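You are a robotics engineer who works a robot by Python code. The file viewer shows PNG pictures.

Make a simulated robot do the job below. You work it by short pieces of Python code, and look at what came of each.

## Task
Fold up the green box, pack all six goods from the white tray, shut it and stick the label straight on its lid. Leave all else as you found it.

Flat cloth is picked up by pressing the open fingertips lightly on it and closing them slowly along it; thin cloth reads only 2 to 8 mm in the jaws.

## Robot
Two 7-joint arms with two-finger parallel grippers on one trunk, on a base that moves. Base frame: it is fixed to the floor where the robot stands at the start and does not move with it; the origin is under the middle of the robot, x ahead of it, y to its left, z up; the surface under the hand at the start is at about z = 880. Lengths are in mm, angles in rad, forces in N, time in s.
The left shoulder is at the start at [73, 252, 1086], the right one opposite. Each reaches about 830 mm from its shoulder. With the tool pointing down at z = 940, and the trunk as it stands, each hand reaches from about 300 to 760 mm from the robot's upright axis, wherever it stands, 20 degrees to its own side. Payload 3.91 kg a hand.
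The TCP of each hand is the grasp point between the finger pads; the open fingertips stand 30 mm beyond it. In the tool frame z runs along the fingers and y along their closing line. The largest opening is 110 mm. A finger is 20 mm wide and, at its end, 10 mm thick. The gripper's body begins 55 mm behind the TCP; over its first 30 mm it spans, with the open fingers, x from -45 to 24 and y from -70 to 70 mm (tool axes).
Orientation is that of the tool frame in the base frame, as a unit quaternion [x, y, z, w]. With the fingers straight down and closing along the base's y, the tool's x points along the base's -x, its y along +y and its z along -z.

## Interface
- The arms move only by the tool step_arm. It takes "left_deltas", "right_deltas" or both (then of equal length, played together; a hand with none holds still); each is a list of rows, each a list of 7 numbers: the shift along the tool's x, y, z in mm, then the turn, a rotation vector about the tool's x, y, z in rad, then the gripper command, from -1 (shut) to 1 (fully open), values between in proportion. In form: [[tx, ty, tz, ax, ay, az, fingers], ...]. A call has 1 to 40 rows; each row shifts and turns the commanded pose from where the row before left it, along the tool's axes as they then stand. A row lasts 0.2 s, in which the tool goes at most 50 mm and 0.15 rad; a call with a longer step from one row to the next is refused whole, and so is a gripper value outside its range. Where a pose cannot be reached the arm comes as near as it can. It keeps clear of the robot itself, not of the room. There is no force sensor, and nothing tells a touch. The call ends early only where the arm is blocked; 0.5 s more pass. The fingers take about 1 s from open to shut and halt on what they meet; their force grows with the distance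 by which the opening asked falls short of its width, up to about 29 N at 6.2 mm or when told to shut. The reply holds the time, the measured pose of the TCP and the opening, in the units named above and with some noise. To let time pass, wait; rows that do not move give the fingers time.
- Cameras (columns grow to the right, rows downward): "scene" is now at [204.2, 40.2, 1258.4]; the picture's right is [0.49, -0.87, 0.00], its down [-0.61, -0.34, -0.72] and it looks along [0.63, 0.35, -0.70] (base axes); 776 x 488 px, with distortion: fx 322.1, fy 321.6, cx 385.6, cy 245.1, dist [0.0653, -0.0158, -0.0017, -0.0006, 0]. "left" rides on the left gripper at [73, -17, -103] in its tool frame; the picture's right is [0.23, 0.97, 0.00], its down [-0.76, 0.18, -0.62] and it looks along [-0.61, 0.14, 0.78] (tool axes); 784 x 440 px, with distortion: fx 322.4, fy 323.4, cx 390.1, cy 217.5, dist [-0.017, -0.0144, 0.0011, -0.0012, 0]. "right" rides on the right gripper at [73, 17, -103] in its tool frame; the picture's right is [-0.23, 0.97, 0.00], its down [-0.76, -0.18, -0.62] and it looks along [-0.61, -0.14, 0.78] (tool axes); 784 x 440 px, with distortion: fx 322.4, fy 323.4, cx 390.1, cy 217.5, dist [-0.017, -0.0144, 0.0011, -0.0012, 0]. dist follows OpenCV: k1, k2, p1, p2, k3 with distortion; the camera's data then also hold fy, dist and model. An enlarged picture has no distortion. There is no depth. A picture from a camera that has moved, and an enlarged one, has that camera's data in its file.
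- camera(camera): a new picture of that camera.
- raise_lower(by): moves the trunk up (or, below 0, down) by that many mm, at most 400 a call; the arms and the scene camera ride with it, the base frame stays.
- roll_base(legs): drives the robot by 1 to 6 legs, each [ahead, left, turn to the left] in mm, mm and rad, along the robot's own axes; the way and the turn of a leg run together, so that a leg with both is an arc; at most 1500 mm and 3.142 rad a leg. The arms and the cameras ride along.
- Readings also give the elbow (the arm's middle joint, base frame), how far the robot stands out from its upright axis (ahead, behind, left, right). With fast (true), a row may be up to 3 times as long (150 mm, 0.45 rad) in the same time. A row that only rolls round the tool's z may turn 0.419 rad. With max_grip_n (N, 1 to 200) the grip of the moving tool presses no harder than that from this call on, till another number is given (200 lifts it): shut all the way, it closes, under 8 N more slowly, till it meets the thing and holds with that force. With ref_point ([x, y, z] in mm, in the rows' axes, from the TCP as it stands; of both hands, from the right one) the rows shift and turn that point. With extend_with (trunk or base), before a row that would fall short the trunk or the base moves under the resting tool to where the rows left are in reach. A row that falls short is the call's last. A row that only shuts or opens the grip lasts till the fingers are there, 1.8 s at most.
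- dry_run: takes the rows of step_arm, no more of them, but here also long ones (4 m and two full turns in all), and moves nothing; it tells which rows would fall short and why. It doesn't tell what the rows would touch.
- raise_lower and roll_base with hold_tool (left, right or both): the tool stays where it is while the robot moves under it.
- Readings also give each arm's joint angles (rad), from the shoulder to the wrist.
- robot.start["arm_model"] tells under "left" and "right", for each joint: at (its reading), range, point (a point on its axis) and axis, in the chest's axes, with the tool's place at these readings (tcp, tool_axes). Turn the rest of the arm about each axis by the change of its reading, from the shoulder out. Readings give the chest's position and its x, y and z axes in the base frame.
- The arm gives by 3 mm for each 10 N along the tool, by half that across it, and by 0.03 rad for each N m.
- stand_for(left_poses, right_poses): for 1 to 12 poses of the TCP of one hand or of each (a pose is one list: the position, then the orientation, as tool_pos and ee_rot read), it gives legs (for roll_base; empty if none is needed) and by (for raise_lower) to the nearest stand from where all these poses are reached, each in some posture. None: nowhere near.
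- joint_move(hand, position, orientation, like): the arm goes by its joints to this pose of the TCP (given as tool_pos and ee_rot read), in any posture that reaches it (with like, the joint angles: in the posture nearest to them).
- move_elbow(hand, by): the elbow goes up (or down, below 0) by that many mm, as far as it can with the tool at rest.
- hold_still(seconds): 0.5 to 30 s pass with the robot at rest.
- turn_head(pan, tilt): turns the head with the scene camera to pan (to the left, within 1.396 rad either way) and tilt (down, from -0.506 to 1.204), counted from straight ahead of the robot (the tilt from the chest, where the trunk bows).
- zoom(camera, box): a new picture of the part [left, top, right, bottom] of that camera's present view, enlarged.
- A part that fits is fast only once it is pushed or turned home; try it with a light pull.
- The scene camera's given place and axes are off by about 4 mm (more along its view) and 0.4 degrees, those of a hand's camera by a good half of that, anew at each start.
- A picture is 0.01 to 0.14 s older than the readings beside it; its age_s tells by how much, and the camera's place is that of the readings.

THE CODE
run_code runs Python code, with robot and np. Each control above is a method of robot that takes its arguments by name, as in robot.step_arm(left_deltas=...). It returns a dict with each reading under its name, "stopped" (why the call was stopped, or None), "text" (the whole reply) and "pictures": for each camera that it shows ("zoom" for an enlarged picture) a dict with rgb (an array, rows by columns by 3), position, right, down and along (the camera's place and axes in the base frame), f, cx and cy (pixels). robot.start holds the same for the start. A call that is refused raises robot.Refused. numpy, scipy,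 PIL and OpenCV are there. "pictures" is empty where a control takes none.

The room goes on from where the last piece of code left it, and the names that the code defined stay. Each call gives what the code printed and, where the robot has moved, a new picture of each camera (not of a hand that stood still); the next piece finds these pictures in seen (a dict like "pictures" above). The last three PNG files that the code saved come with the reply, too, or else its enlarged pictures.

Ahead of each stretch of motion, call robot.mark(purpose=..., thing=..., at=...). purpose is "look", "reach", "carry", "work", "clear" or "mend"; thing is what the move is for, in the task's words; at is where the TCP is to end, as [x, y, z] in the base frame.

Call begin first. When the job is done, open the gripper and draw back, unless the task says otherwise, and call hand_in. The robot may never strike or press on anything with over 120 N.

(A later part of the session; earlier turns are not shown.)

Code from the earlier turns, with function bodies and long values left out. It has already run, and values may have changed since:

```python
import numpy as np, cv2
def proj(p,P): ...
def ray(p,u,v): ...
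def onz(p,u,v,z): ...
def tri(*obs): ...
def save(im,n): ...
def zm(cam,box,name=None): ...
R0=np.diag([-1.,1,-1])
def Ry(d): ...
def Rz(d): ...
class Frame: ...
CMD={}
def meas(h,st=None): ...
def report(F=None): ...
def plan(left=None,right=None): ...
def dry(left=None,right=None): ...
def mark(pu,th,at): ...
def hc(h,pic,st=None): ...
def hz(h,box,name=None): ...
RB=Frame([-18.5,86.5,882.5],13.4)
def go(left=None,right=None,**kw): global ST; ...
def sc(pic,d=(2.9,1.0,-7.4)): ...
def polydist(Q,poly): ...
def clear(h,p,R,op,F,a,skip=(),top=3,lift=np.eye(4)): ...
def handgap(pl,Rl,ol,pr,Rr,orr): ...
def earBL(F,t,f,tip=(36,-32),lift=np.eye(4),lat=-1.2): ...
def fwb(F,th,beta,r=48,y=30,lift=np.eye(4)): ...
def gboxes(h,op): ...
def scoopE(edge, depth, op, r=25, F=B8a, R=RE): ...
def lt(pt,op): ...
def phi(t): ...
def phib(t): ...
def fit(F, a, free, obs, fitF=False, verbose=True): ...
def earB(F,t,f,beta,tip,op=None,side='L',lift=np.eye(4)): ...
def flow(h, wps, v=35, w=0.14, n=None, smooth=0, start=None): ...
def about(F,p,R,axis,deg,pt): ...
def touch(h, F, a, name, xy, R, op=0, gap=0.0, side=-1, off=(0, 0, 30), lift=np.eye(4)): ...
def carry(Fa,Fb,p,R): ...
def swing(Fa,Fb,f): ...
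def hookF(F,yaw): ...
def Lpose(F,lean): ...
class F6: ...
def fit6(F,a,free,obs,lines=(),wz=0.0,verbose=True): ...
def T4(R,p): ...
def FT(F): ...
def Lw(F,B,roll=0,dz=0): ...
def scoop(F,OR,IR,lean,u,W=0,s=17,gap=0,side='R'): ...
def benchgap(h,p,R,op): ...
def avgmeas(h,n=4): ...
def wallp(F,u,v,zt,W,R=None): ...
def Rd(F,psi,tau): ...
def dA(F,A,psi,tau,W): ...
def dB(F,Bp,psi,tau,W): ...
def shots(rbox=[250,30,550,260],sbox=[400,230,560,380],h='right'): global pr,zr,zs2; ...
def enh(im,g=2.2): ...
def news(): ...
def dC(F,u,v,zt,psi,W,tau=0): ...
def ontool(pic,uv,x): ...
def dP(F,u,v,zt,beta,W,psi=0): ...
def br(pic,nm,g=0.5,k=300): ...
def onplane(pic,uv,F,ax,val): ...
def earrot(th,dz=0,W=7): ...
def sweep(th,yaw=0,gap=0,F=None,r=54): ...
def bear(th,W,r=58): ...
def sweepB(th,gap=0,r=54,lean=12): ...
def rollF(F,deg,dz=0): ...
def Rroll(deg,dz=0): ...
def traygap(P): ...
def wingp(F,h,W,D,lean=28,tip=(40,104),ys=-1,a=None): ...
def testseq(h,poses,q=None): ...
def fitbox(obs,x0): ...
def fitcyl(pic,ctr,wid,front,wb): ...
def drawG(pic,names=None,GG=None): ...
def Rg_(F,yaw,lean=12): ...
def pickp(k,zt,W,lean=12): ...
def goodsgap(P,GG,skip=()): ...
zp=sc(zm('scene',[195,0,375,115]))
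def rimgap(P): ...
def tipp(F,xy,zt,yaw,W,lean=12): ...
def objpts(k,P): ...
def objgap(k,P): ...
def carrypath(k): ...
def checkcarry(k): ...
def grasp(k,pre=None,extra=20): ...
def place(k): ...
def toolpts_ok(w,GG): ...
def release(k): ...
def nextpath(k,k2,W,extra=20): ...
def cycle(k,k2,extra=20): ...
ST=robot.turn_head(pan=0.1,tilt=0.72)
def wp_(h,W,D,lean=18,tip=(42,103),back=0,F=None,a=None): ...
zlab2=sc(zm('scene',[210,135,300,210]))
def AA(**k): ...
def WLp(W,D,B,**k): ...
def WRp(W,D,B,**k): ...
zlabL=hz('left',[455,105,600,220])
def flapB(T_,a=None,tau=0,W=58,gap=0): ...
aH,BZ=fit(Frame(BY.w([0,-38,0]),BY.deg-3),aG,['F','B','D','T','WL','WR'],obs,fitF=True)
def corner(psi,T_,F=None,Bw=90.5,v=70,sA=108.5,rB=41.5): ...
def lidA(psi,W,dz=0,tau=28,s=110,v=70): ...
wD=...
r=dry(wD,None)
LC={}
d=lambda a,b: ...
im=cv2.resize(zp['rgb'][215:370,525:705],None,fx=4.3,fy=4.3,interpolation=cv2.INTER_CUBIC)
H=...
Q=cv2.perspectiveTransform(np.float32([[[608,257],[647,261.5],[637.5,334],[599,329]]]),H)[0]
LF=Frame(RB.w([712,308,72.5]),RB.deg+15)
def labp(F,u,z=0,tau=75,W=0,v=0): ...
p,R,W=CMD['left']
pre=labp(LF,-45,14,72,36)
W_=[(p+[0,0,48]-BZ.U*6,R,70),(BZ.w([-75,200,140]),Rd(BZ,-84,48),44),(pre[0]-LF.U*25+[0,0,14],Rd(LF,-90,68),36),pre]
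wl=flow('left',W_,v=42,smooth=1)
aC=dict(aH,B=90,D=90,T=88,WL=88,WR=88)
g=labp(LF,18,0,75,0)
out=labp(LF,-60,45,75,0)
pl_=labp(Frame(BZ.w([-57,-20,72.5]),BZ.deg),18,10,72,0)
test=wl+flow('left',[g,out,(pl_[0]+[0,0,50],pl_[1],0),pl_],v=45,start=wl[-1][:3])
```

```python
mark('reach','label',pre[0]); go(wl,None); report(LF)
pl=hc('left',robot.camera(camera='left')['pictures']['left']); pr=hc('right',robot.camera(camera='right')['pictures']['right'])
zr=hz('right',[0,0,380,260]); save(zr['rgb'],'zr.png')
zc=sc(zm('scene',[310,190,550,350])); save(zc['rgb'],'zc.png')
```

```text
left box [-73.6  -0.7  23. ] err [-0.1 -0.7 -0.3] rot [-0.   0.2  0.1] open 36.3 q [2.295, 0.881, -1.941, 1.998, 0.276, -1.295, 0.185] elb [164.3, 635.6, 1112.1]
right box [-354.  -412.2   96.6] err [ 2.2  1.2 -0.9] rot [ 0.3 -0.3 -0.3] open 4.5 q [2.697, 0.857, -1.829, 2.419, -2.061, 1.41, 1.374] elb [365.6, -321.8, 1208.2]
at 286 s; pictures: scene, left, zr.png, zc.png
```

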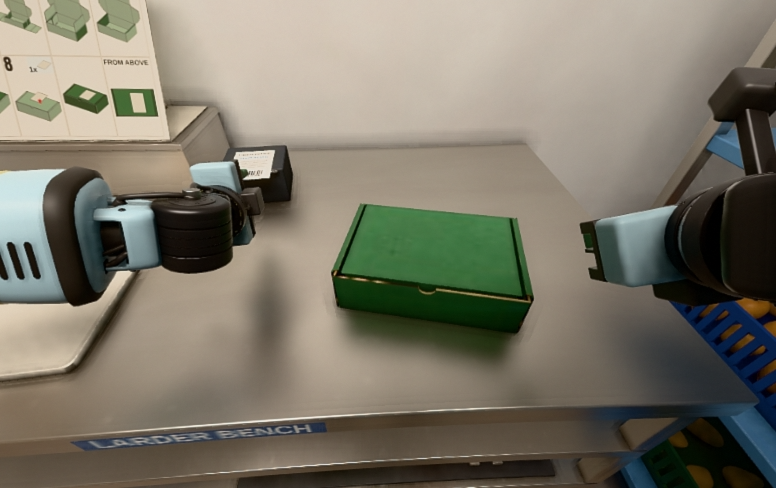

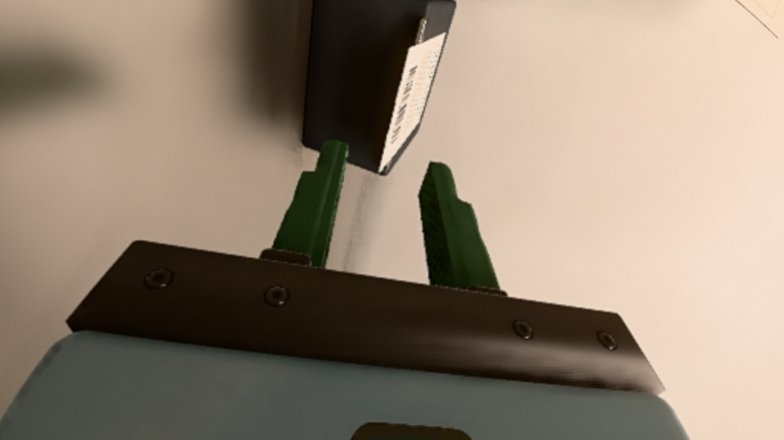

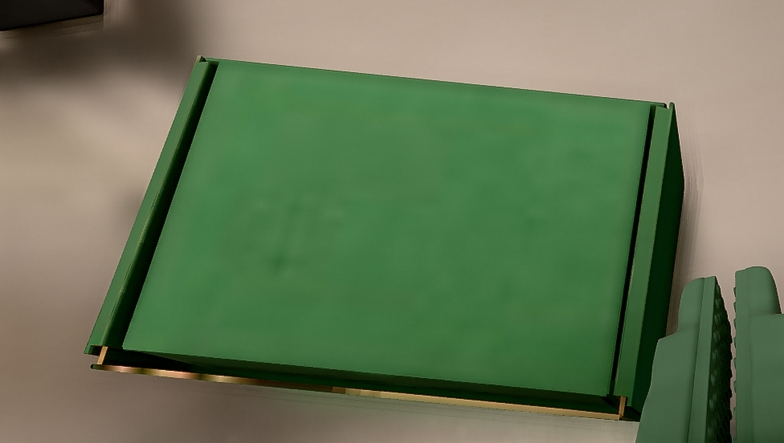

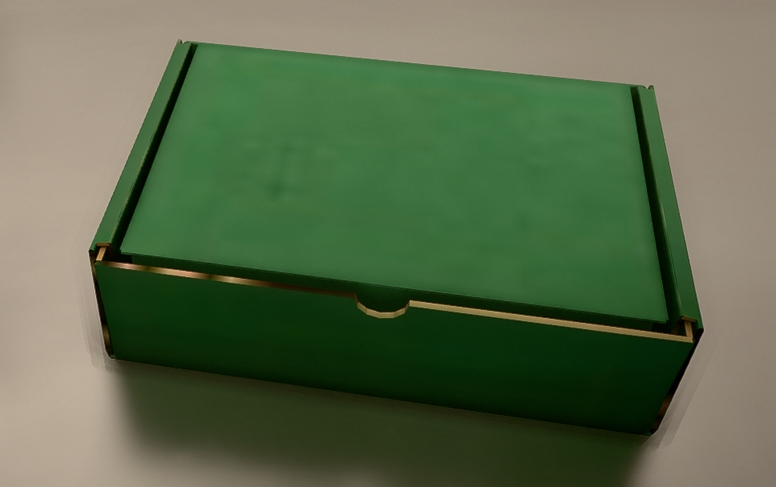

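```python
zL=hz('left',[290,0,490,190]); save(zL['rgb'],'a.png'); print(zL['rgb'].shape)
zL2=hz('left',[360,125,420,185]); br(zL2,'b.png'); zL3=hz('left',[390,5,460,65]); br(zL3,'c.png')
```

```text
(443, 784, 3)
at 286 s; pictures: a.png, b.png, c.png
```

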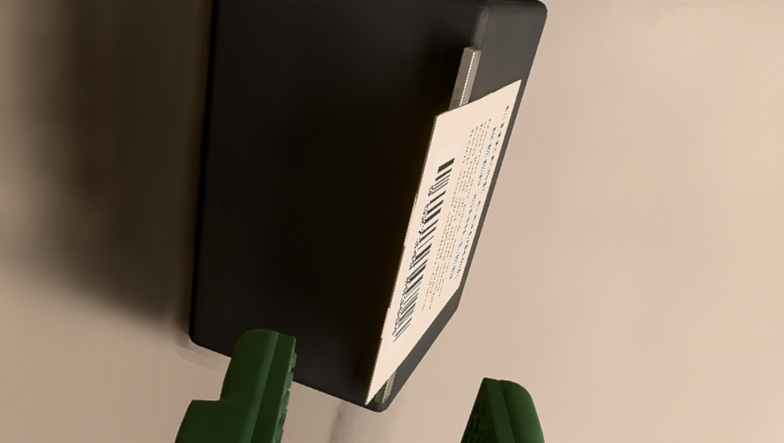

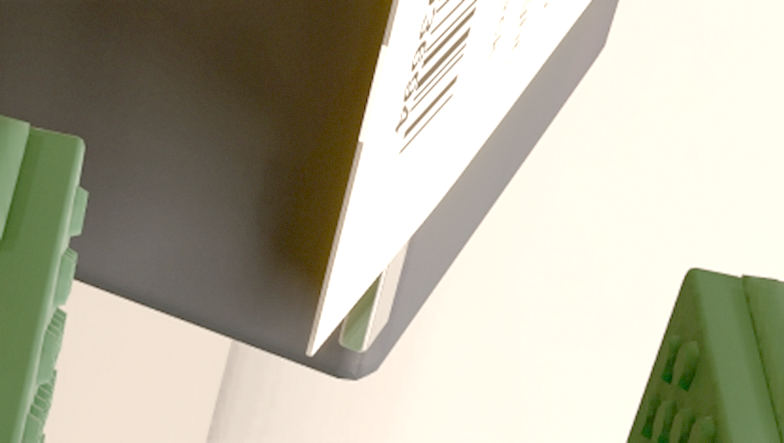

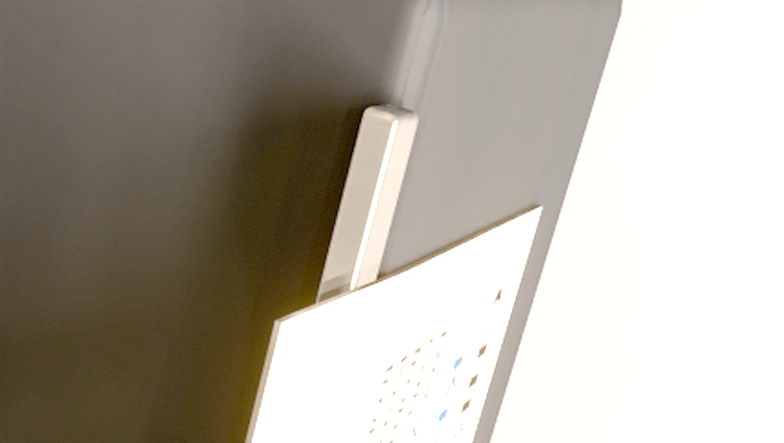

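```python
for nm,a_,b_,c_ in(('NR',(482,290),(313,217),(366,404)),('NL',(204,310),(603,251),(437,116)),('FR',(517,110),(208,356),(462,289)),('FL',(274,128),(424,383),(521,79)),('barR',(533,243),(241,249),(383,401)),('barL',(180,270),(599,289),(473,48)),('dispNRbot',(613,432),(220,42),(190,340))):
    X,e=tri((zlab2,*a_),(zL,*c_)); X2,e2=tri((zlabL,*b_),(zL,*c_)); LC[nm]=RB.l((X+X2)/2); print(nm,RB.l(X).round(1),e,RB.l(X2).round(1),e2)
print(d('NR','NL'),d('FR','FL'),d('NR','FR'),d('NL','FL'))
for a_,b_ in(('FR','NR'),('FL','NL')): v=LC[a_]-LC[b_]; print(np.degrees(np.arctan2(v[1],v[0])).round(1),np.degrees(np.arcsin(v[2]/np.linalg.norm(v))).round(1))
v=LC['NL']-LC['NR']; print(np.degrees(np.arctan2(-v[0],v[1])).round(1))
for k in LC: print(k,LF.l(RB.w(LC[k])).round(1))
```

```text
NR [728.8 275.3  68.8] [3.0, 3.0] [726.4 277.1  71.2] [0.9, 0.9]
NL [710.2 350.   68.7] [3.1, 3.1] [707.3 351.1  71.1] [1.0, 1.0]
FR [837.3 304.3  71.3] [3.4, 3.4] [836.1 305.7  73. ] [1.4, 1.4]
FL [818.6 378.7  69.9] [3.2, 3.2] [818.4 380.3  71.7] [0.8, 0.8]
barR [757.1 270.4  68.5] [2.8, 2.8] [755.  272.   70.6] [0.9, 0.9]
barL [732.5 368.6  67.7] [3.2, 3.2] [728.2 369.4  70.3] [0.9, 0.9]
dispNRbot [769.5 264.   -6.7] [1.9, 1.9] [765.8 265.6  -3.4] [0.4, 0.4]
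76.7 76.7 112.8 113.5
14.8 1.1
14.8 0.5
14.2
NR [  6.9 -34.7  -2.5]
NL [ 7.9 41.9 -2.6]
FR [119.7 -35.2  -0.3]
FL [121.4  41.5  -1.7]
barR [ 33.  -46.9  -3. ]
barL [33.5 54.1 -3.5]
dispNRtop [-27.1 -69.7  27.7]
dispNLtop [15.9 50.   5.9]
dispNRbot [ 42.5 -56.2 -77.6]
dispNLbot [ 19.3  52.1 -63.3]
at 286 s; pictures: none, as the robot has not moved
```

```python
LF=Frame(RB.w([717.3,313.6,71.3]),RB.deg+14.7)
g0=labp(LF,-14,5,77,30); g1=labp(LF,17,2,78,24)
wl=flow('left',[g0,g1],v=18,smooth=1); dry(wl,None)
mark('reach','label',g1[0])
if go(wl,None):
    zL=hz('left',[300,60,500,260]); save(zL['rgb'],'a.png')
    go([(g1[0],g1[1],0,1)],None)
report(LF)
zL2=hz('left',[300,60,500,260]); save(zL2['rgb'],'b.png')
```

```text
rows 5 | every row is in reach
left box [-10.8   0.3  10.7] err [1.5 0.3 2.5] rot [ 0.  -0.2  0.1] open 0.3 q [2.203, 0.812, -1.943, 1.726, 0.103, -1.121, 0.248] elb [184.4, 619.6, 1095.9]
right box [-358.7 -418.1   97.7] err [ 1.8  1.2 -1. ] rot [ 0.3 -0.3 -0.3] open 4.5 q [2.688, 0.855, -1.834, 2.421, -2.072, 1.408, 1.377] elb [362.3, -324.1, 1211.8]
at 288 s; pictures: scene, left, a.png, b.png
```

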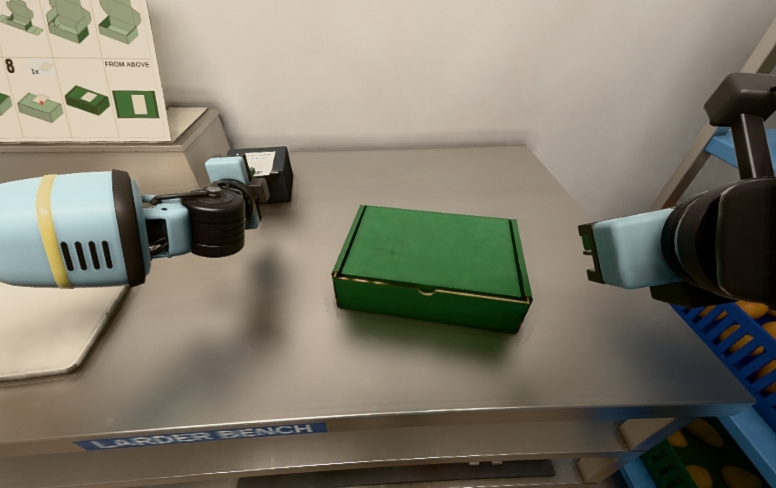

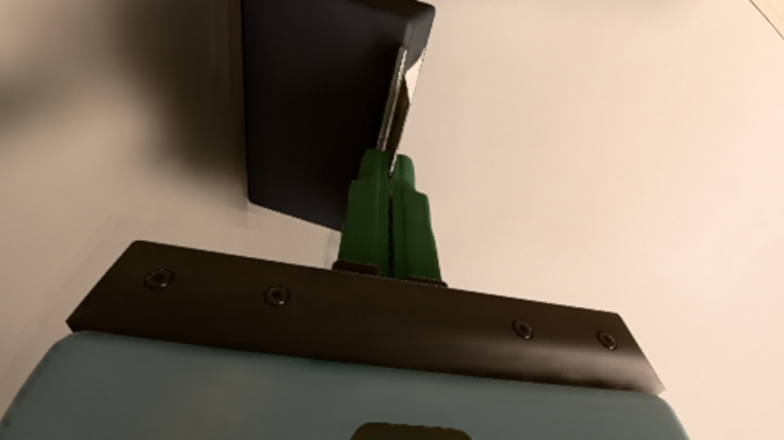

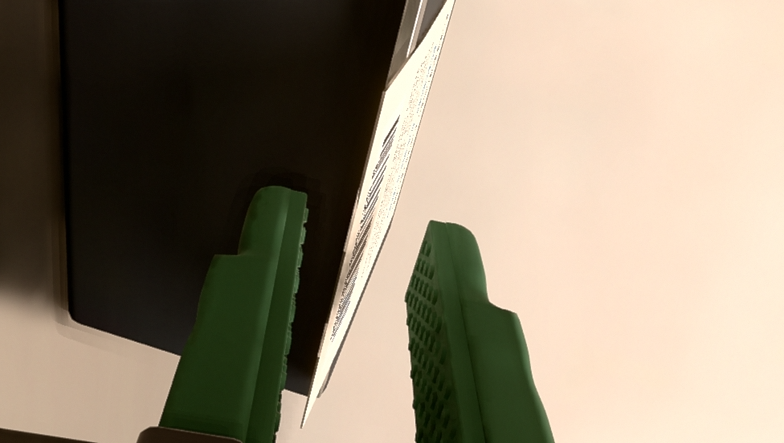

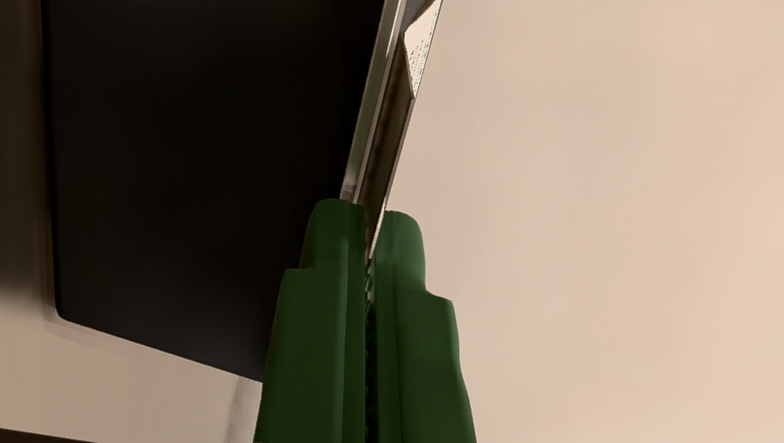

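```python
wl=[(*labp(LF,14,9,78,0),1),(*labp(LF,8,17,78,0),1),(*labp(LF,-1,26,78,0),1),(*labp(LF,-8,32,78,0),1)]
mark('work','label: peel it off the dispenser',wl[-1][0]); go(wl,None); report(LF)
zL2=hz('left',[230,0,500,260]); save(zL2['rgb'],'b.png'); zs3=sc(zm('scene',[200,125,310,215])); save(zs3['rgb'],'c.png')
```

```text
left box [-36.6   1.3  38.4] err [0.7 1.3 0.2] rot [-0.1  0.3  0. ] open 0.3 q [2.29, 0.859, -1.953, 1.859, 0.171, -1.19, 0.208] elb [172.4, 633.5, 1110.1]
right box [-358.7 -418.    98. ] err [ 1.8  1.3 -0.7] rot [ 0.3 -0.3 -0.3] open 4.5 q [2.697, 0.857, -1.829, 2.419, -2.061, 1.41, 1.372] elb [362.8, -322.5, 1205.8]
at 289 s; pictures: scene, left, b.png, c.png
```

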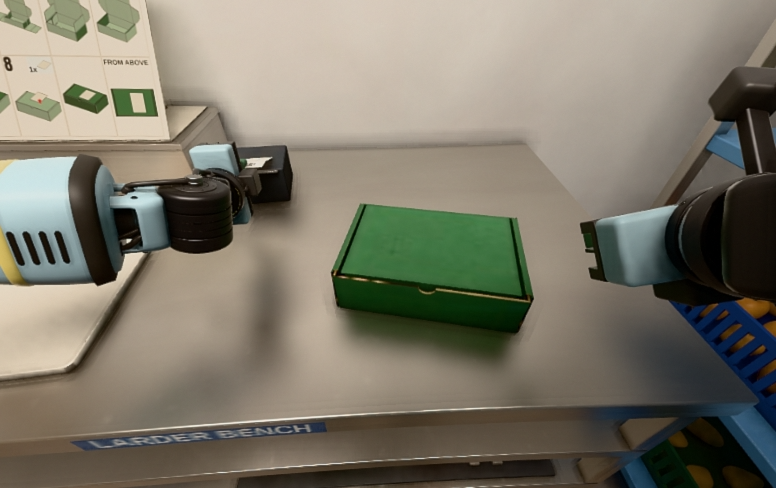

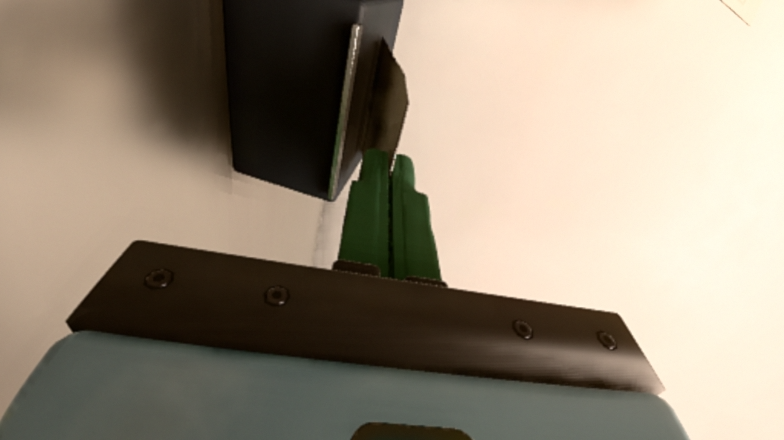

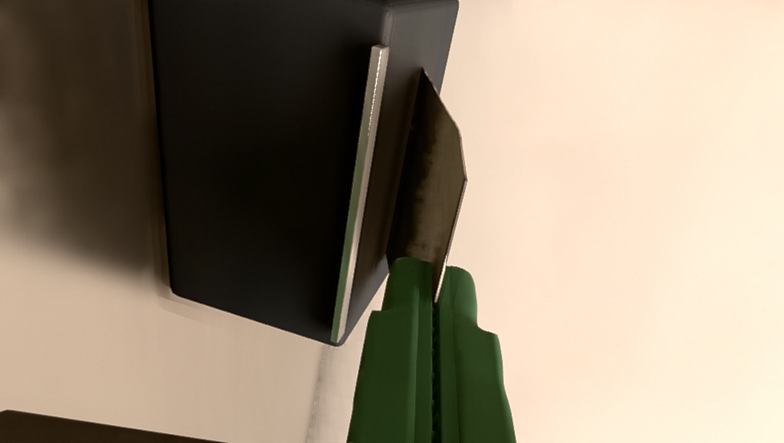

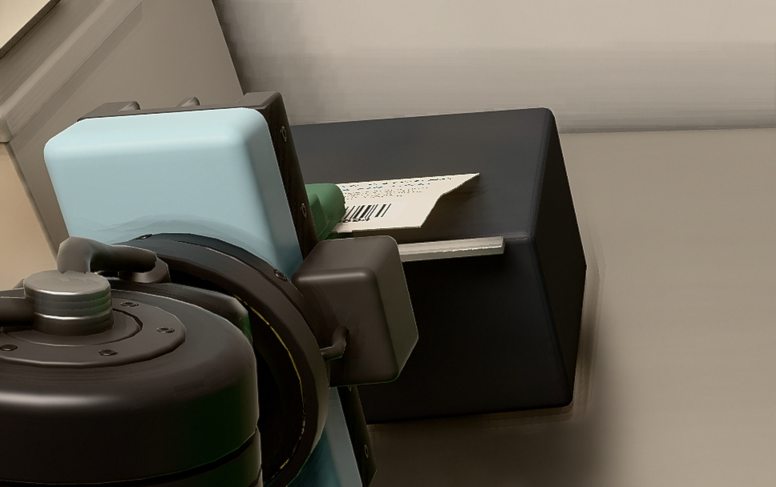

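```python
cs={'BL':(1,1),'BR':(1,-1),'FL':(-1,1),'FR':(-1,-1)}
oz={'BL':((199,44),(218,62)),'BR':((631,85),(652,104)),'FL':((120,251),(122,348)),'FR':((669,321),(610,397))}
for k,(a_,b_) in oz.items():
    X,e=tri((zc,*a_),(zr,*b_)); print(k,BZ.l(X).round(1),e,BZ.l(onz(zc,*a_,882.5+72)).round(1),BZ.l(onz(zr,*b_,882.5+72)).round(1))
Q=np.array([[BZ.l(onz(pic,*oz[k][i],882.5+72))[:2] for k in cs] for i,pic in enumerate((zc,zr))])
for q in Q:
    e1=(q[0]-q[2]+q[1]-q[3]); e2=(q[0]-q[1]+q[2]-q[3]); print(q.mean(0).round(1),np.degrees(np.arctan2(e1[1],e1[0])).round(2),np.degrees(np.arctan2(-e2[0],e2[1])).round(2))
hv=labp(BZ,-42,185,78,0,v=-19)
W_=[labp(LF,-28,62,78,0),(RB.w([590,200,190]),Rd(Frame(RB.w([0,0,0]),RB.deg+8),-90,78),0),hv]
wl=flow('left',W_,v=36,smooth=1)
print(min(handgap(*P[:3],*CMD['right']) for P in wl)); r=dry(wl,None)
```

```text
BL [ 80.4 105.6  75.5] [1.2, 1.2] [ 83.4 106.1  72. ] [ 84.9 111.7  72. ]
BR [  76.6 -115.9   74. ] [0.2, 0.2] [  79.7 -116.7   72. ] [  78.1 -115.5   72. ]
FL [-70.3 110.2  72.1] [1.1, 1.1] [-71.4 109.5  72. ] [-69.5 111.7  72. ]
FR [ -76.3 -111.2   71.1] [0.7, 0.7] [ -76.5 -110.5   72. ] [ -76.8 -112.    72. ]
[ 3.8 -2.9] -1.78 -1.13
[ 4.2 -1. ] -0.66 -1.8
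48
rows 13 | every row is in reach
at 289 s; pictures: scene
```

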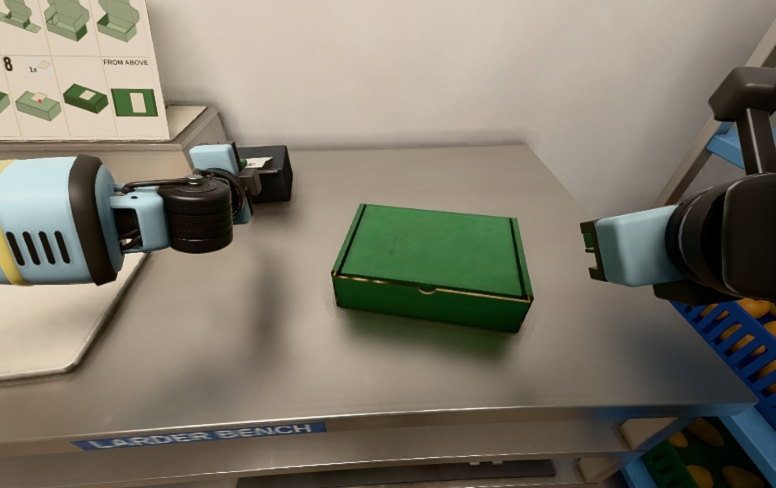

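```python
LID=Frame(BZ.w([3,-2,72.5]),BZ.deg-1.4)
hv=labp(LID,-40,105,78,0,v=-18.8); W_[-1]=hv
wl=flow('left',W_,v=36,smooth=1)
mark('carry','label to the lid',hv[0]); go(wl,None); report(LID)
pl=hc('left',robot.camera(camera='left')['pictures']['left']); pr=hc('right',robot.camera(camera='right')['pictures']['right'])
zL=hz('left',[230,0,500,260]); save(zL['rgb'],'a.png'); save(pr['rgb'],'b.png')
zc=sc(zm('scene',[330,130,550,320])); save(zc['rgb'],'c.png')
```

```text
left box [-67.8 -17.2 113.4] err [1.6 1.6 2.2] rot [-0.1  0.1  0. ] open 0.3 q [2.393, 0.147, -1.703, 2.126, 0.471, -1.803, 0.284] elb [300.6, 439.3, 1168.9]
right box [ -78.5 -166.6   96.3] err [ 1.2  2.  -1.2] rot [ 0.4 -0.1 -0.3] open 4.5 q [2.697, 0.857, -1.829, 2.421, -2.063, 1.41, 1.374] elb [362.8, -322.5, 1205.8]
at 293 s; pictures: scene, left, a.png, b.png, c.png
```

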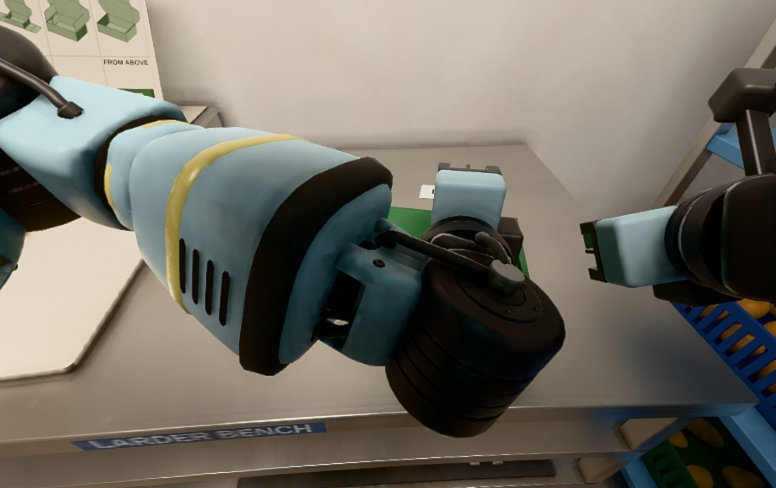

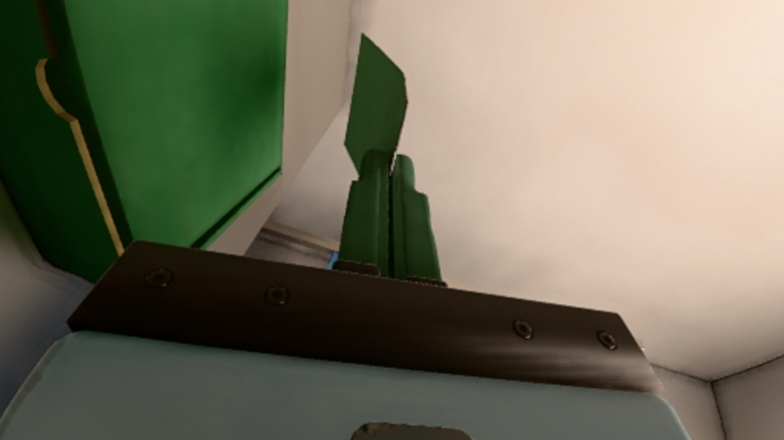

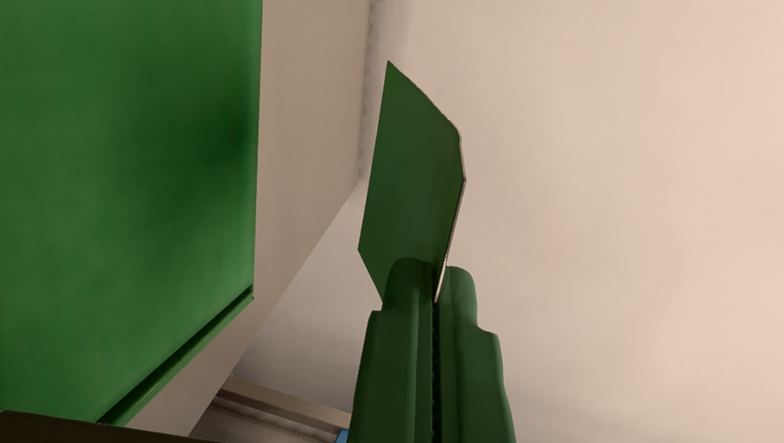

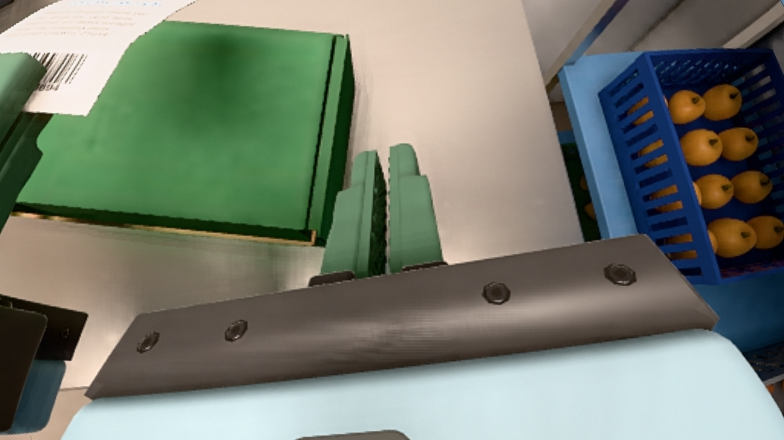

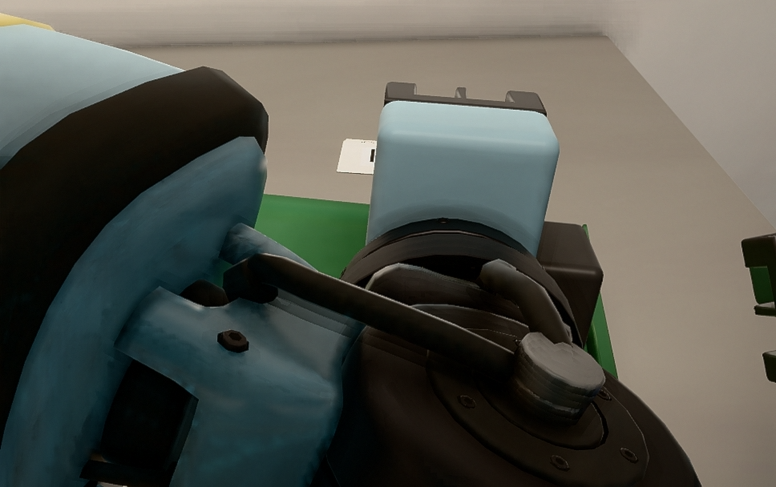

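```python
p,R=meas('left')
for hw in(37.5,38.3):
    print(hw,[ (nm,ontool(zL,uv,s*hw).round(1).tolist()) for nm,uv,s in(('NL',(465,180),1),('bend',(459,133),1),('FL',(388,60),1),('FR',(358,250),-1))])
X,e=tri((zL,465,180),(zc,336,171)); print('NL tri',((X-p)@R).round(1),e)
# near-right corner from the right camera, on the finger plane
o,dv=ray(pr,89,115); o=(o-p)@R; dv=dv@R; print('NR on y=0',(o-dv*o[1]/dv[1]).round(1))
for uv in((465,180),(445,262)):
    o,dv=ray(zL,*uv); o=(o-p)@R; dv=dv@R; print('L cam on y=0',(o-dv*o[1]/dv[1]).round(1))
zr2=hz('right',[0,0,220,130]); save(zr2['rgb'],'a.png')
```

```text
37.5 [('NL', [37.5, 0.2, 16.0]), ('bend', [37.5, 0.3, 52.9]), ('FL', [37.5, -24.3, 130.9]), ('FR', [-37.5, -24.0, 122.0])]
38.3 [('NL', [38.3, -0.1, 13.5]), ('bend', [38.3, -0.1, 49.6]), ('FL', [38.3, -24.1, 126.0]), ('FR', [-38.3, -24.1, 123.6])]
NL tri [38.3 -1.1 10.6] [1.1, 1.1]
NR on y=0 [-39.1   0.    9.6]
L cam on y=0 [38.   0.  14.5]
L cam on y=0 [19.8  0.  11.4]
at 293 s; pictures: a.png
```

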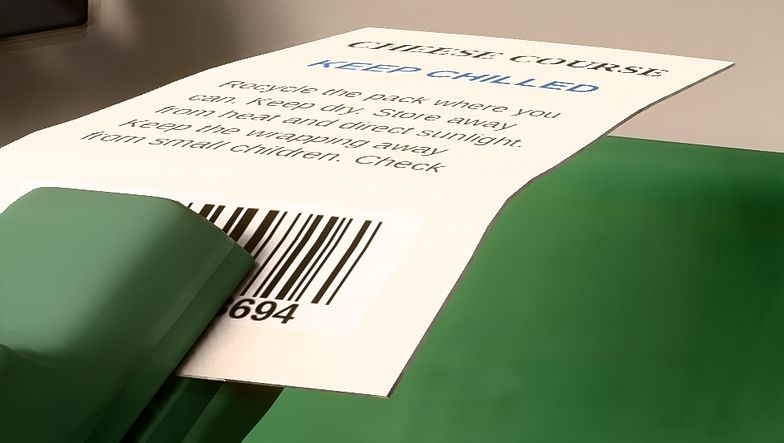

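```python
FLp,e1=tri((zL,388,60),(zr2,362,28)); FRp,e2=tri((zL,358,250),(zr2,735,62)); print(LID.l(FLp).round(1),e1,LID.l(FRp).round(1),e2)
NRp=p+R@[-38.5,0,11]; v=LID.l(FLp)-LID.l(FRp); print('far edge yaw',np.degrees(np.arctan2(-v[0],v[1])).round(1),'centre v',((LID.l(FLp)+LID.l(FRp))/2).round(1),'tips',LID.l(p+30*R[:,2]).round(1))
vv=-19.5
K=[labp(LID,-29,58,78,0,v=vv),labp(LID,-28.5,44,78,0,v=vv),labp(LID,-33,31,77.5,0,v=vv),labp(LID,-36,21,76.5,0,v=vv),labp(LID,-37,13.5,75.5,0,v=vv)]
wl=flow('left',K[:2],v=22)+[(*K[2],2),(*K[3],1),(*K[4],2)]
def Rp(u,v,z,W=0,lean=0,yaw=-180): R=LID.R@Ry(-lean)@Rz(yaw)@R0; return (LID.w([u,v,z])-R@[0,0,30],R,W)
hvR=Rp(39,-19,22,0)
wr=flow('right',[Rp(5,-135,70,0,24,-172),Rp(39,-50,42,0,4),hvR],v=26,smooth=1)
n=max(len(wl)+3,len(wr)); print(len(wl),len(wr))
P_,n=plan(wl,wr); print([handgap(*a_,*b_) for a_,b_ in zip(P_['left'],P_['right'])])
print(clear('left',*K[-1],BZ,dict(aC,B=88,D=92.5),top=3))
dry(wl,wr+[(*Rp(39,-19,-1),2),(*Rp(-45,-19,-1),4),(*Rp(50,-19,-1,40),4)]);
```

```text
[43.5 22.3 65.2] [0.1, 0.1] [ 44.6 -53.9  64.6] [0.3, 0.3]
far edge yaw 0.8 centre v [ 44.  -15.8  64.9] tips [-38.4 -17.2 107.1]
7 10
[44, 42, 45, 54, 62, 68, 65, 63, 64, 64]
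[(2, 'tip-1', 'D'), (3, 'shank-1', 'D'), (8, 'shank-1', 'T')]
rows 20 | every row is in reach
at 293 s; pictures: scene
```

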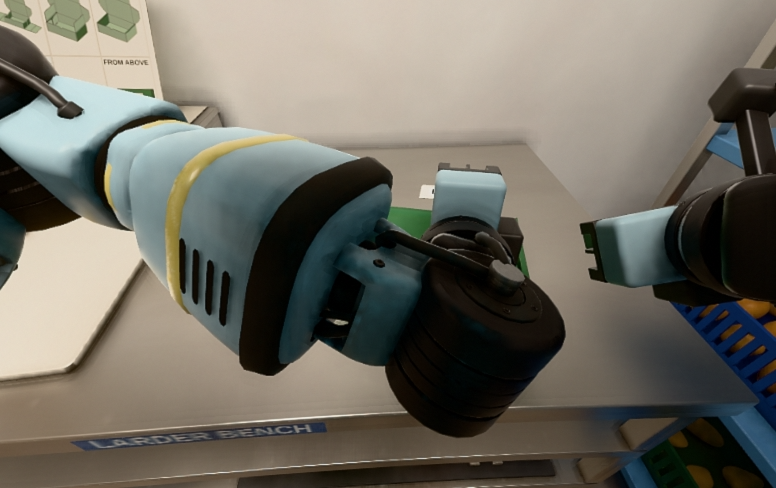

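```python
LID2=Frame(LID.w([0,-20.8,0]),LID.deg-0.8)
K=[labp(LID2,-28.5,58,78,0),labp(LID2,-28,43,78,0),labp(LID2,-32.5,30,77.5,0),labp(LID2,-35.5,20,76.5,0),labp(LID2,-37,12.5,75.5,0)]
wl=flow('left',K[:2],v=22)+[(*K[2],2),(*K[3],1),(*K[4],2)]
wr=[(*CMD['right'],2)]+flow('right',[Rp(5,-135,70,0,24,-172),Rp(39,-50,42,0,4),hvR],v=26,smooth=1)
mark('carry','label onto the lid',K[-1][0]); go(wl,wr); report(LID)
pl=hc('left',robot.camera(camera='left')['pictures']['left']); pr=hc('right',robot.camera(camera='right')['pictures']['right'])
def drawL(pic):
    im=np.ascontiguousarray(pic['rgb'].copy())
    for Q,col in(([[57,19.3],[57,-57],[-56,-57],[-56,19.3]],(255,0,0)),([[77,111.5],[77,-111.5],[-77,-111.5],[-77,111.5]],(255,255,0))):
        Q=np.array(Q+Q[:1],float); D=np.vstack([np.linspace(Q[i],Q[i+1],12) for i in range(4)]); uv=proj(pic,LID.w(np.c_[D,D[:,0]*0.02+0.5]))
        for i in range(len(uv)-1):
            if abs(uv[i:i+2]).max()<4e3: cv2.line(im,tuple((uv[i]*16).astype(int).tolist()),tuple((uv[i+1]*16).astype(int).tolist()),col,1,cv2.LINE_AA,4)
    return im
save(drawL(pr),'o1.png'); save(drawL(pl),'o2.png')
```

```text
left box [-64.6 -21.   21.2] err [ 1.4 -1.1  1.2] rot [-0.3  0.2  0.1] open 0.3 q [2.251, 0.11, -1.874, 2.1, 0.325, -1.775, 0.4] elb [315.7, 435.8, 1121.5]
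right box [ 40.9 -19.1  53.9] err [ 1.9 -0.1  1.9] rot [-0.1  0.1  0.1] open 0.1 q [2.375, 0.133, -1.674, 1.042, -1.309, 1.648, 0.979] elb [427.4, -80.2, 1168.7]
at 296 s; pictures: scene, right, left, o1.png, o2.png
```

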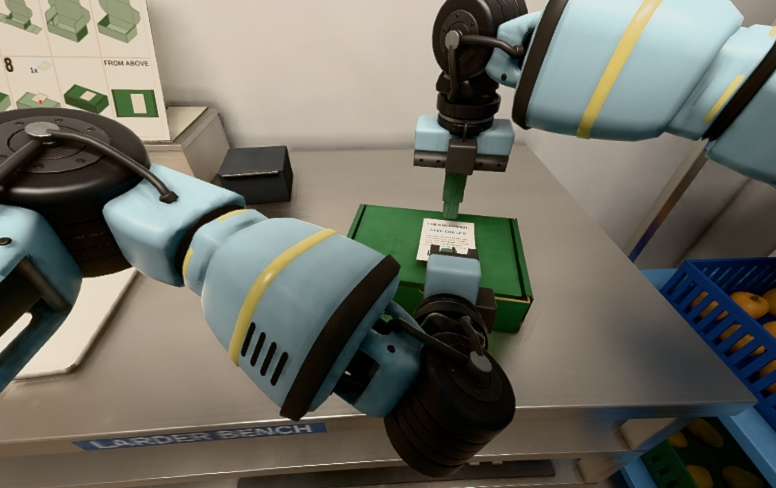

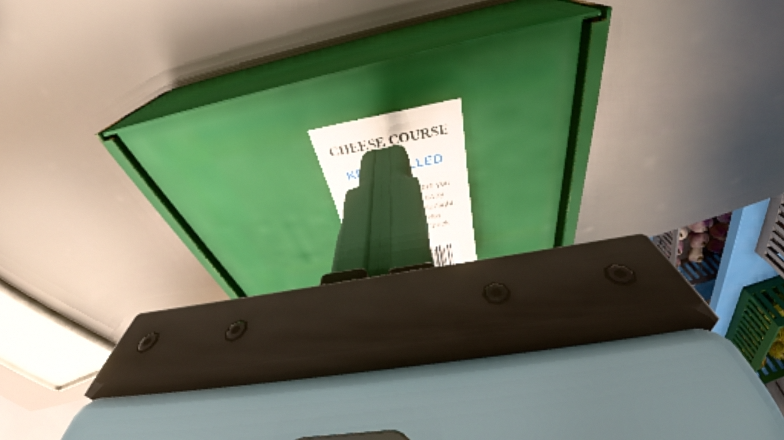

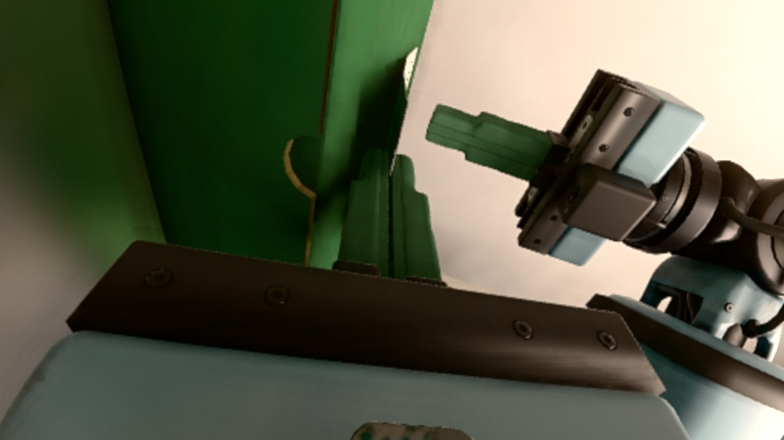

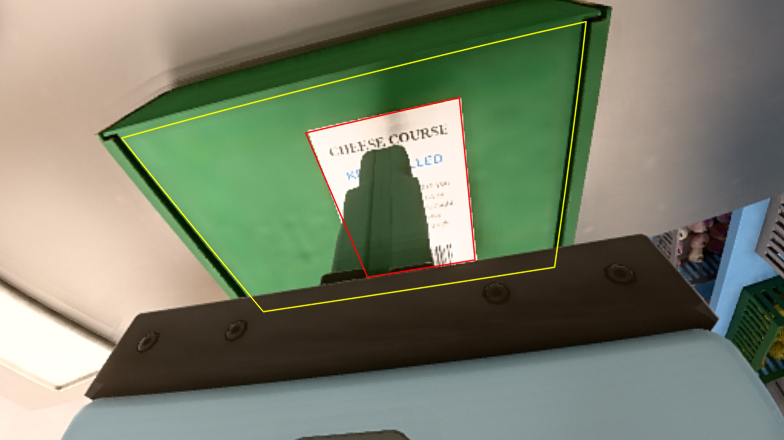

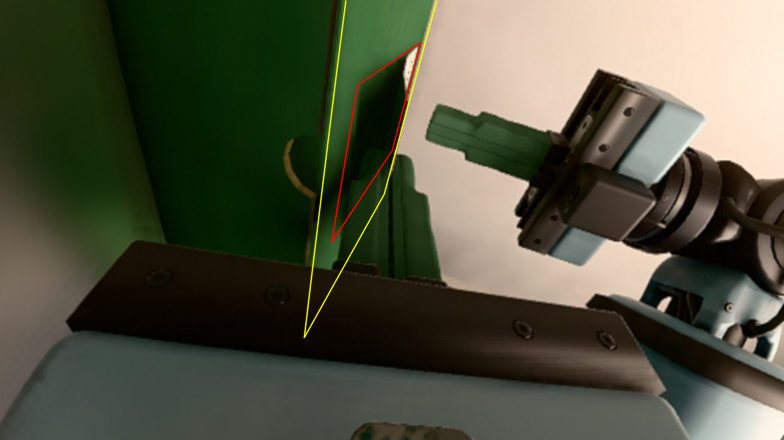

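```python
prs=Rp(37,-19,-3.5)
mark('work','label: press it onto the lid',prs[0])
ok=go(None,flow('right',[prs],v=12)+[(*prs,1)]); report(LID)
if ok:
    wl=[(*labp(LID2,-38,18.5,75.5,13),2),(*labp(LID2,-55,20,75.5,14),1),(*labp(LID2,-80,25,75.5,16),1)]
    restL=labp(LID2,-95,95,62,40,v=215)
    wl+=flow('left',[labp(LID2,-108,45,72,24,v=45),restL],v=40,smooth=1,start=wl[-1][:3])
    r=dry(wl,None); print(min(handgap(*P[:3],*prs) for P in wl),min(clear('left',*P[:3],BZ,aC,top=1)[0] for P in wl[3:]))
    if 'every row' in r['text']:
        mark('clear','label: let go',restL[0]); go(wl,None); report(LID)
pr=hc('right',robot.camera(camera='right')['pictures']['right'])
zc=sc(zm('scene',[380,190,520,310])); save(zc['rgb'],'c.png')
```

```text
left box [-64.4 -20.9  21.3] err [ 1.6 -1.1  1.3] rot [-0.1 -0.   0.1] open 0.3 q [2.251, 0.11, -1.876, 2.098, 0.323, -1.773, 0.398] elb [315.7, 435.8, 1121.5]
right box [ 38.2 -19.   30.6] err [ 1.2 -0.   4.1] rot [-0.1  0.   0.1] open 0.1 q [2.344, 0.148, -1.684, 1.091, -1.33, 1.607, 1.005] elb [432.1, -83.5, 1155.6]
rows 11 | left hand would fall short: row 8, 9, 10, 11 (row 8: joint 4 at its end (1 is at the shoulder); short by 19.0 mm and 0.017 rad; the last pose is in reach with the trunk moved by -100.0 mm; with extend_with the robot looks for a place from which the rows are in reach)
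60 (16, 'tip-1', 'F')
at 297 s; pictures: scene, right, c.png
```

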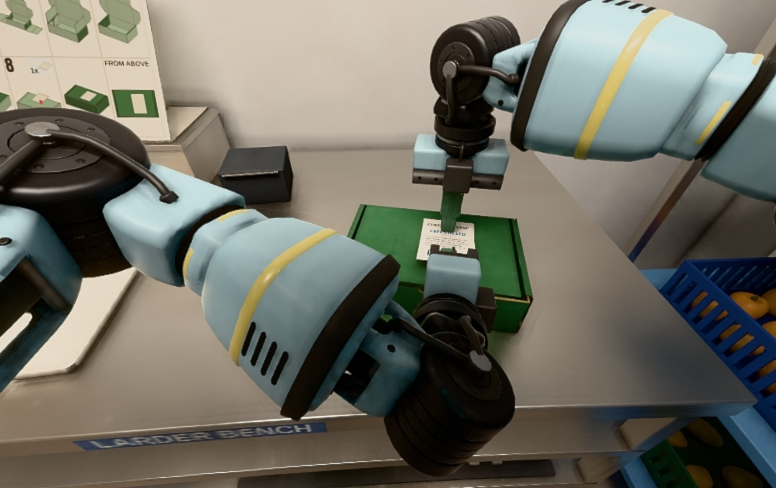

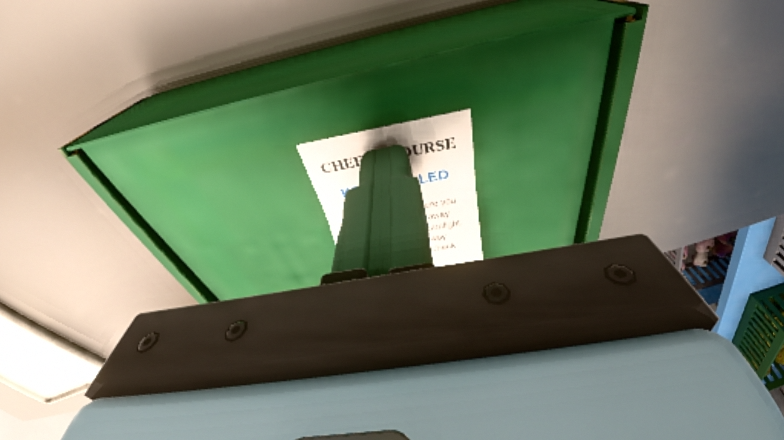

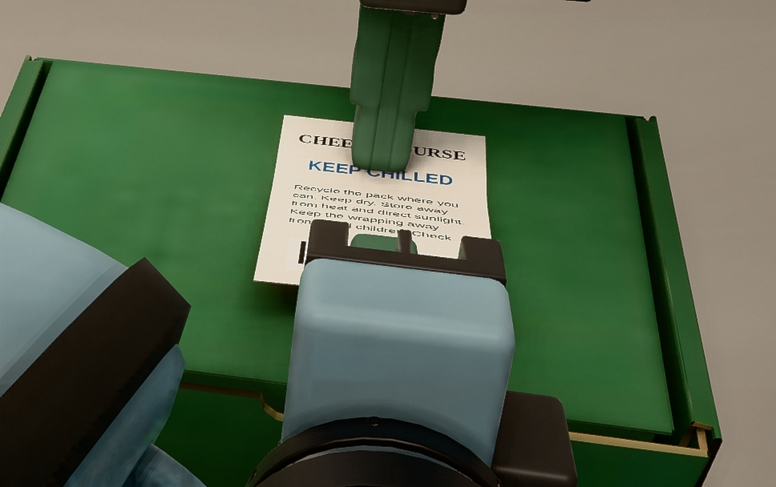

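```python
wl=[(*labp(LID2,-38,18.5,75.5,13),2),(*labp(LID2,-55,20,75.5,14),1),(*labp(LID2,-76,24,75,16),1)]
restL=labp(LID2,-40,100,40,50,v=240)
wl+=flow('left',[labp(LID2,-88,48,66,24,v=40),labp(LID2,-62,80,50,40,v=150),restL],v=40,smooth=1,start=wl[-1][:3])
r=dry(wl,None); print([handgap(*P[:3],*prs) for P in wl],min(clear('left',*P[:3],BZ,aC,top=1)[0] for P in wl[3:]))
if 'every row' in r['text']:
    mark('clear','label: let go',restL[0]); go(wl,None); report(LID)
pr=hc('right',robot.camera(camera='right')['pictures']['right']); pl=hc('left',robot.camera(camera='left')['pictures']['left'])
zc=sc(zm('scene',[380,190,520,310])); save(zc['rgb'],'c.png')
```

```text
rows 12 | every row is in reach
[60, 67, 79, 75, 68, 68, 82, 101, 128, 154, 165] (17, 'tip-1', 'F')
left box [-53.9 221.5 122.2] err [ 2.   1.5 -0.8] rot [-0.3 -0.  -0. ] open 49.9 q [2.393, 0.892, -1.445, 2.121, 1.272, -1.478, -0.419] elb [153.2, 635.3, 1154.1]
right box [ 38.3 -19.   30.6] err [1.3 0.  4.1] rot [-0.1  0.   0.1] open 0.1 q [2.339, 0.147, -1.688, 1.086, -1.33, 1.606, 1.002] elb [432.2, -85.3, 1157.2]
at 301 s; pictures: scene, left, c.png
```

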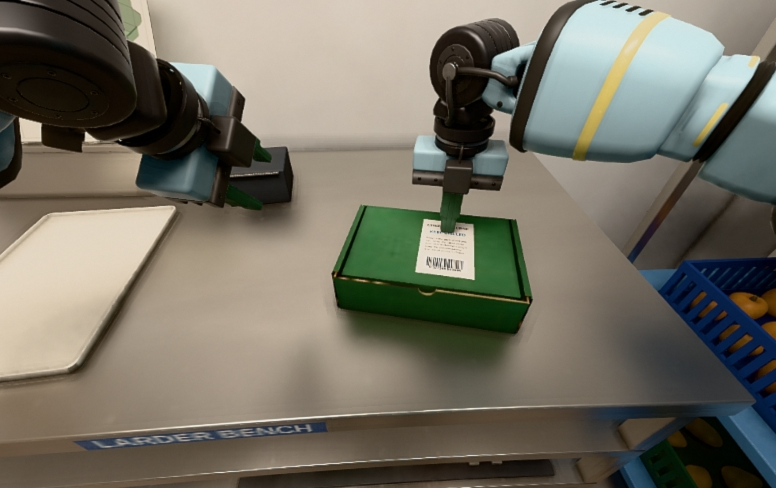

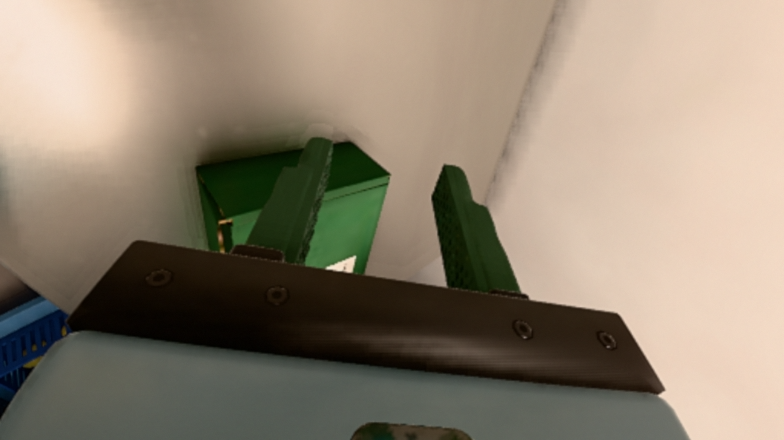

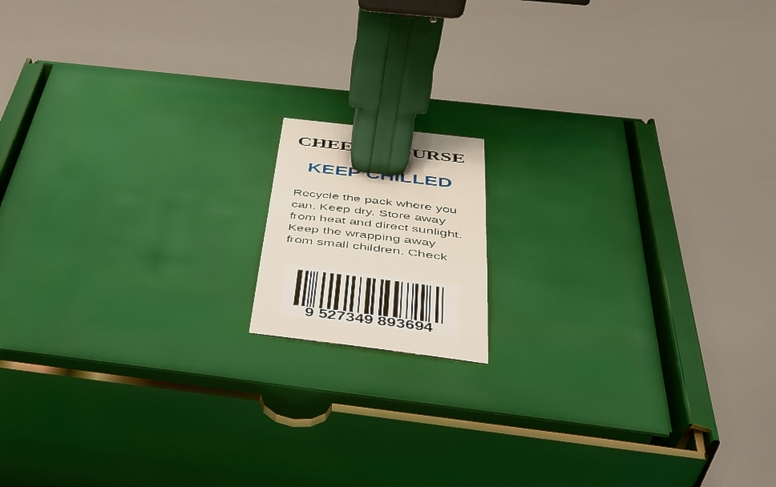

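```python
wr=[(*Rp(37,-19,-5.5),1),(*Rp(37,-19,-5.5),1),(*Rp(34,-19,6),1),(*Rp(4,-19,7,18),2),(*Rp(0,-19,-6,18),2),(*Rp(0,-19,-6,18),2),(*Rp(-3,-19,6,18),1),(*Rp(-34,-19,6,18),2),(*Rp(-38,-19,-7,18),2),(*Rp(-38,-19,-7,18),2)]
r=dry(None,wr)
if 'every row' in r['text']:
    mark('work','label: press it down all along',wr[-1][0]); go(None,wr); report(LID)
zc=sc(zm('scene',[380,190,520,310])); save(zc['rgb'],'c.png')
```

```text
rows 16 | every row is in reach
left box [-54.1 219.8 122.8] err [ 1.8 -0.2 -0.2] rot [-0.3 -0.  -0. ] open 49.9 q [2.389, 0.892, -1.447, 2.122, 1.269, -1.477, -0.419] elb [152.9, 637.4, 1155.2]
right box [-34.  -19.1  28.9] err [ 4.  -0.1  5.9] rot [-0.  -0.6 -0.2] open 18.3 q [2.381, 0.272, -1.688, 1.484, -1.316, 1.55, 1.271] elb [434.6, -129.3, 1170.1]
at 304 s; pictures: scene, right, c.png
```

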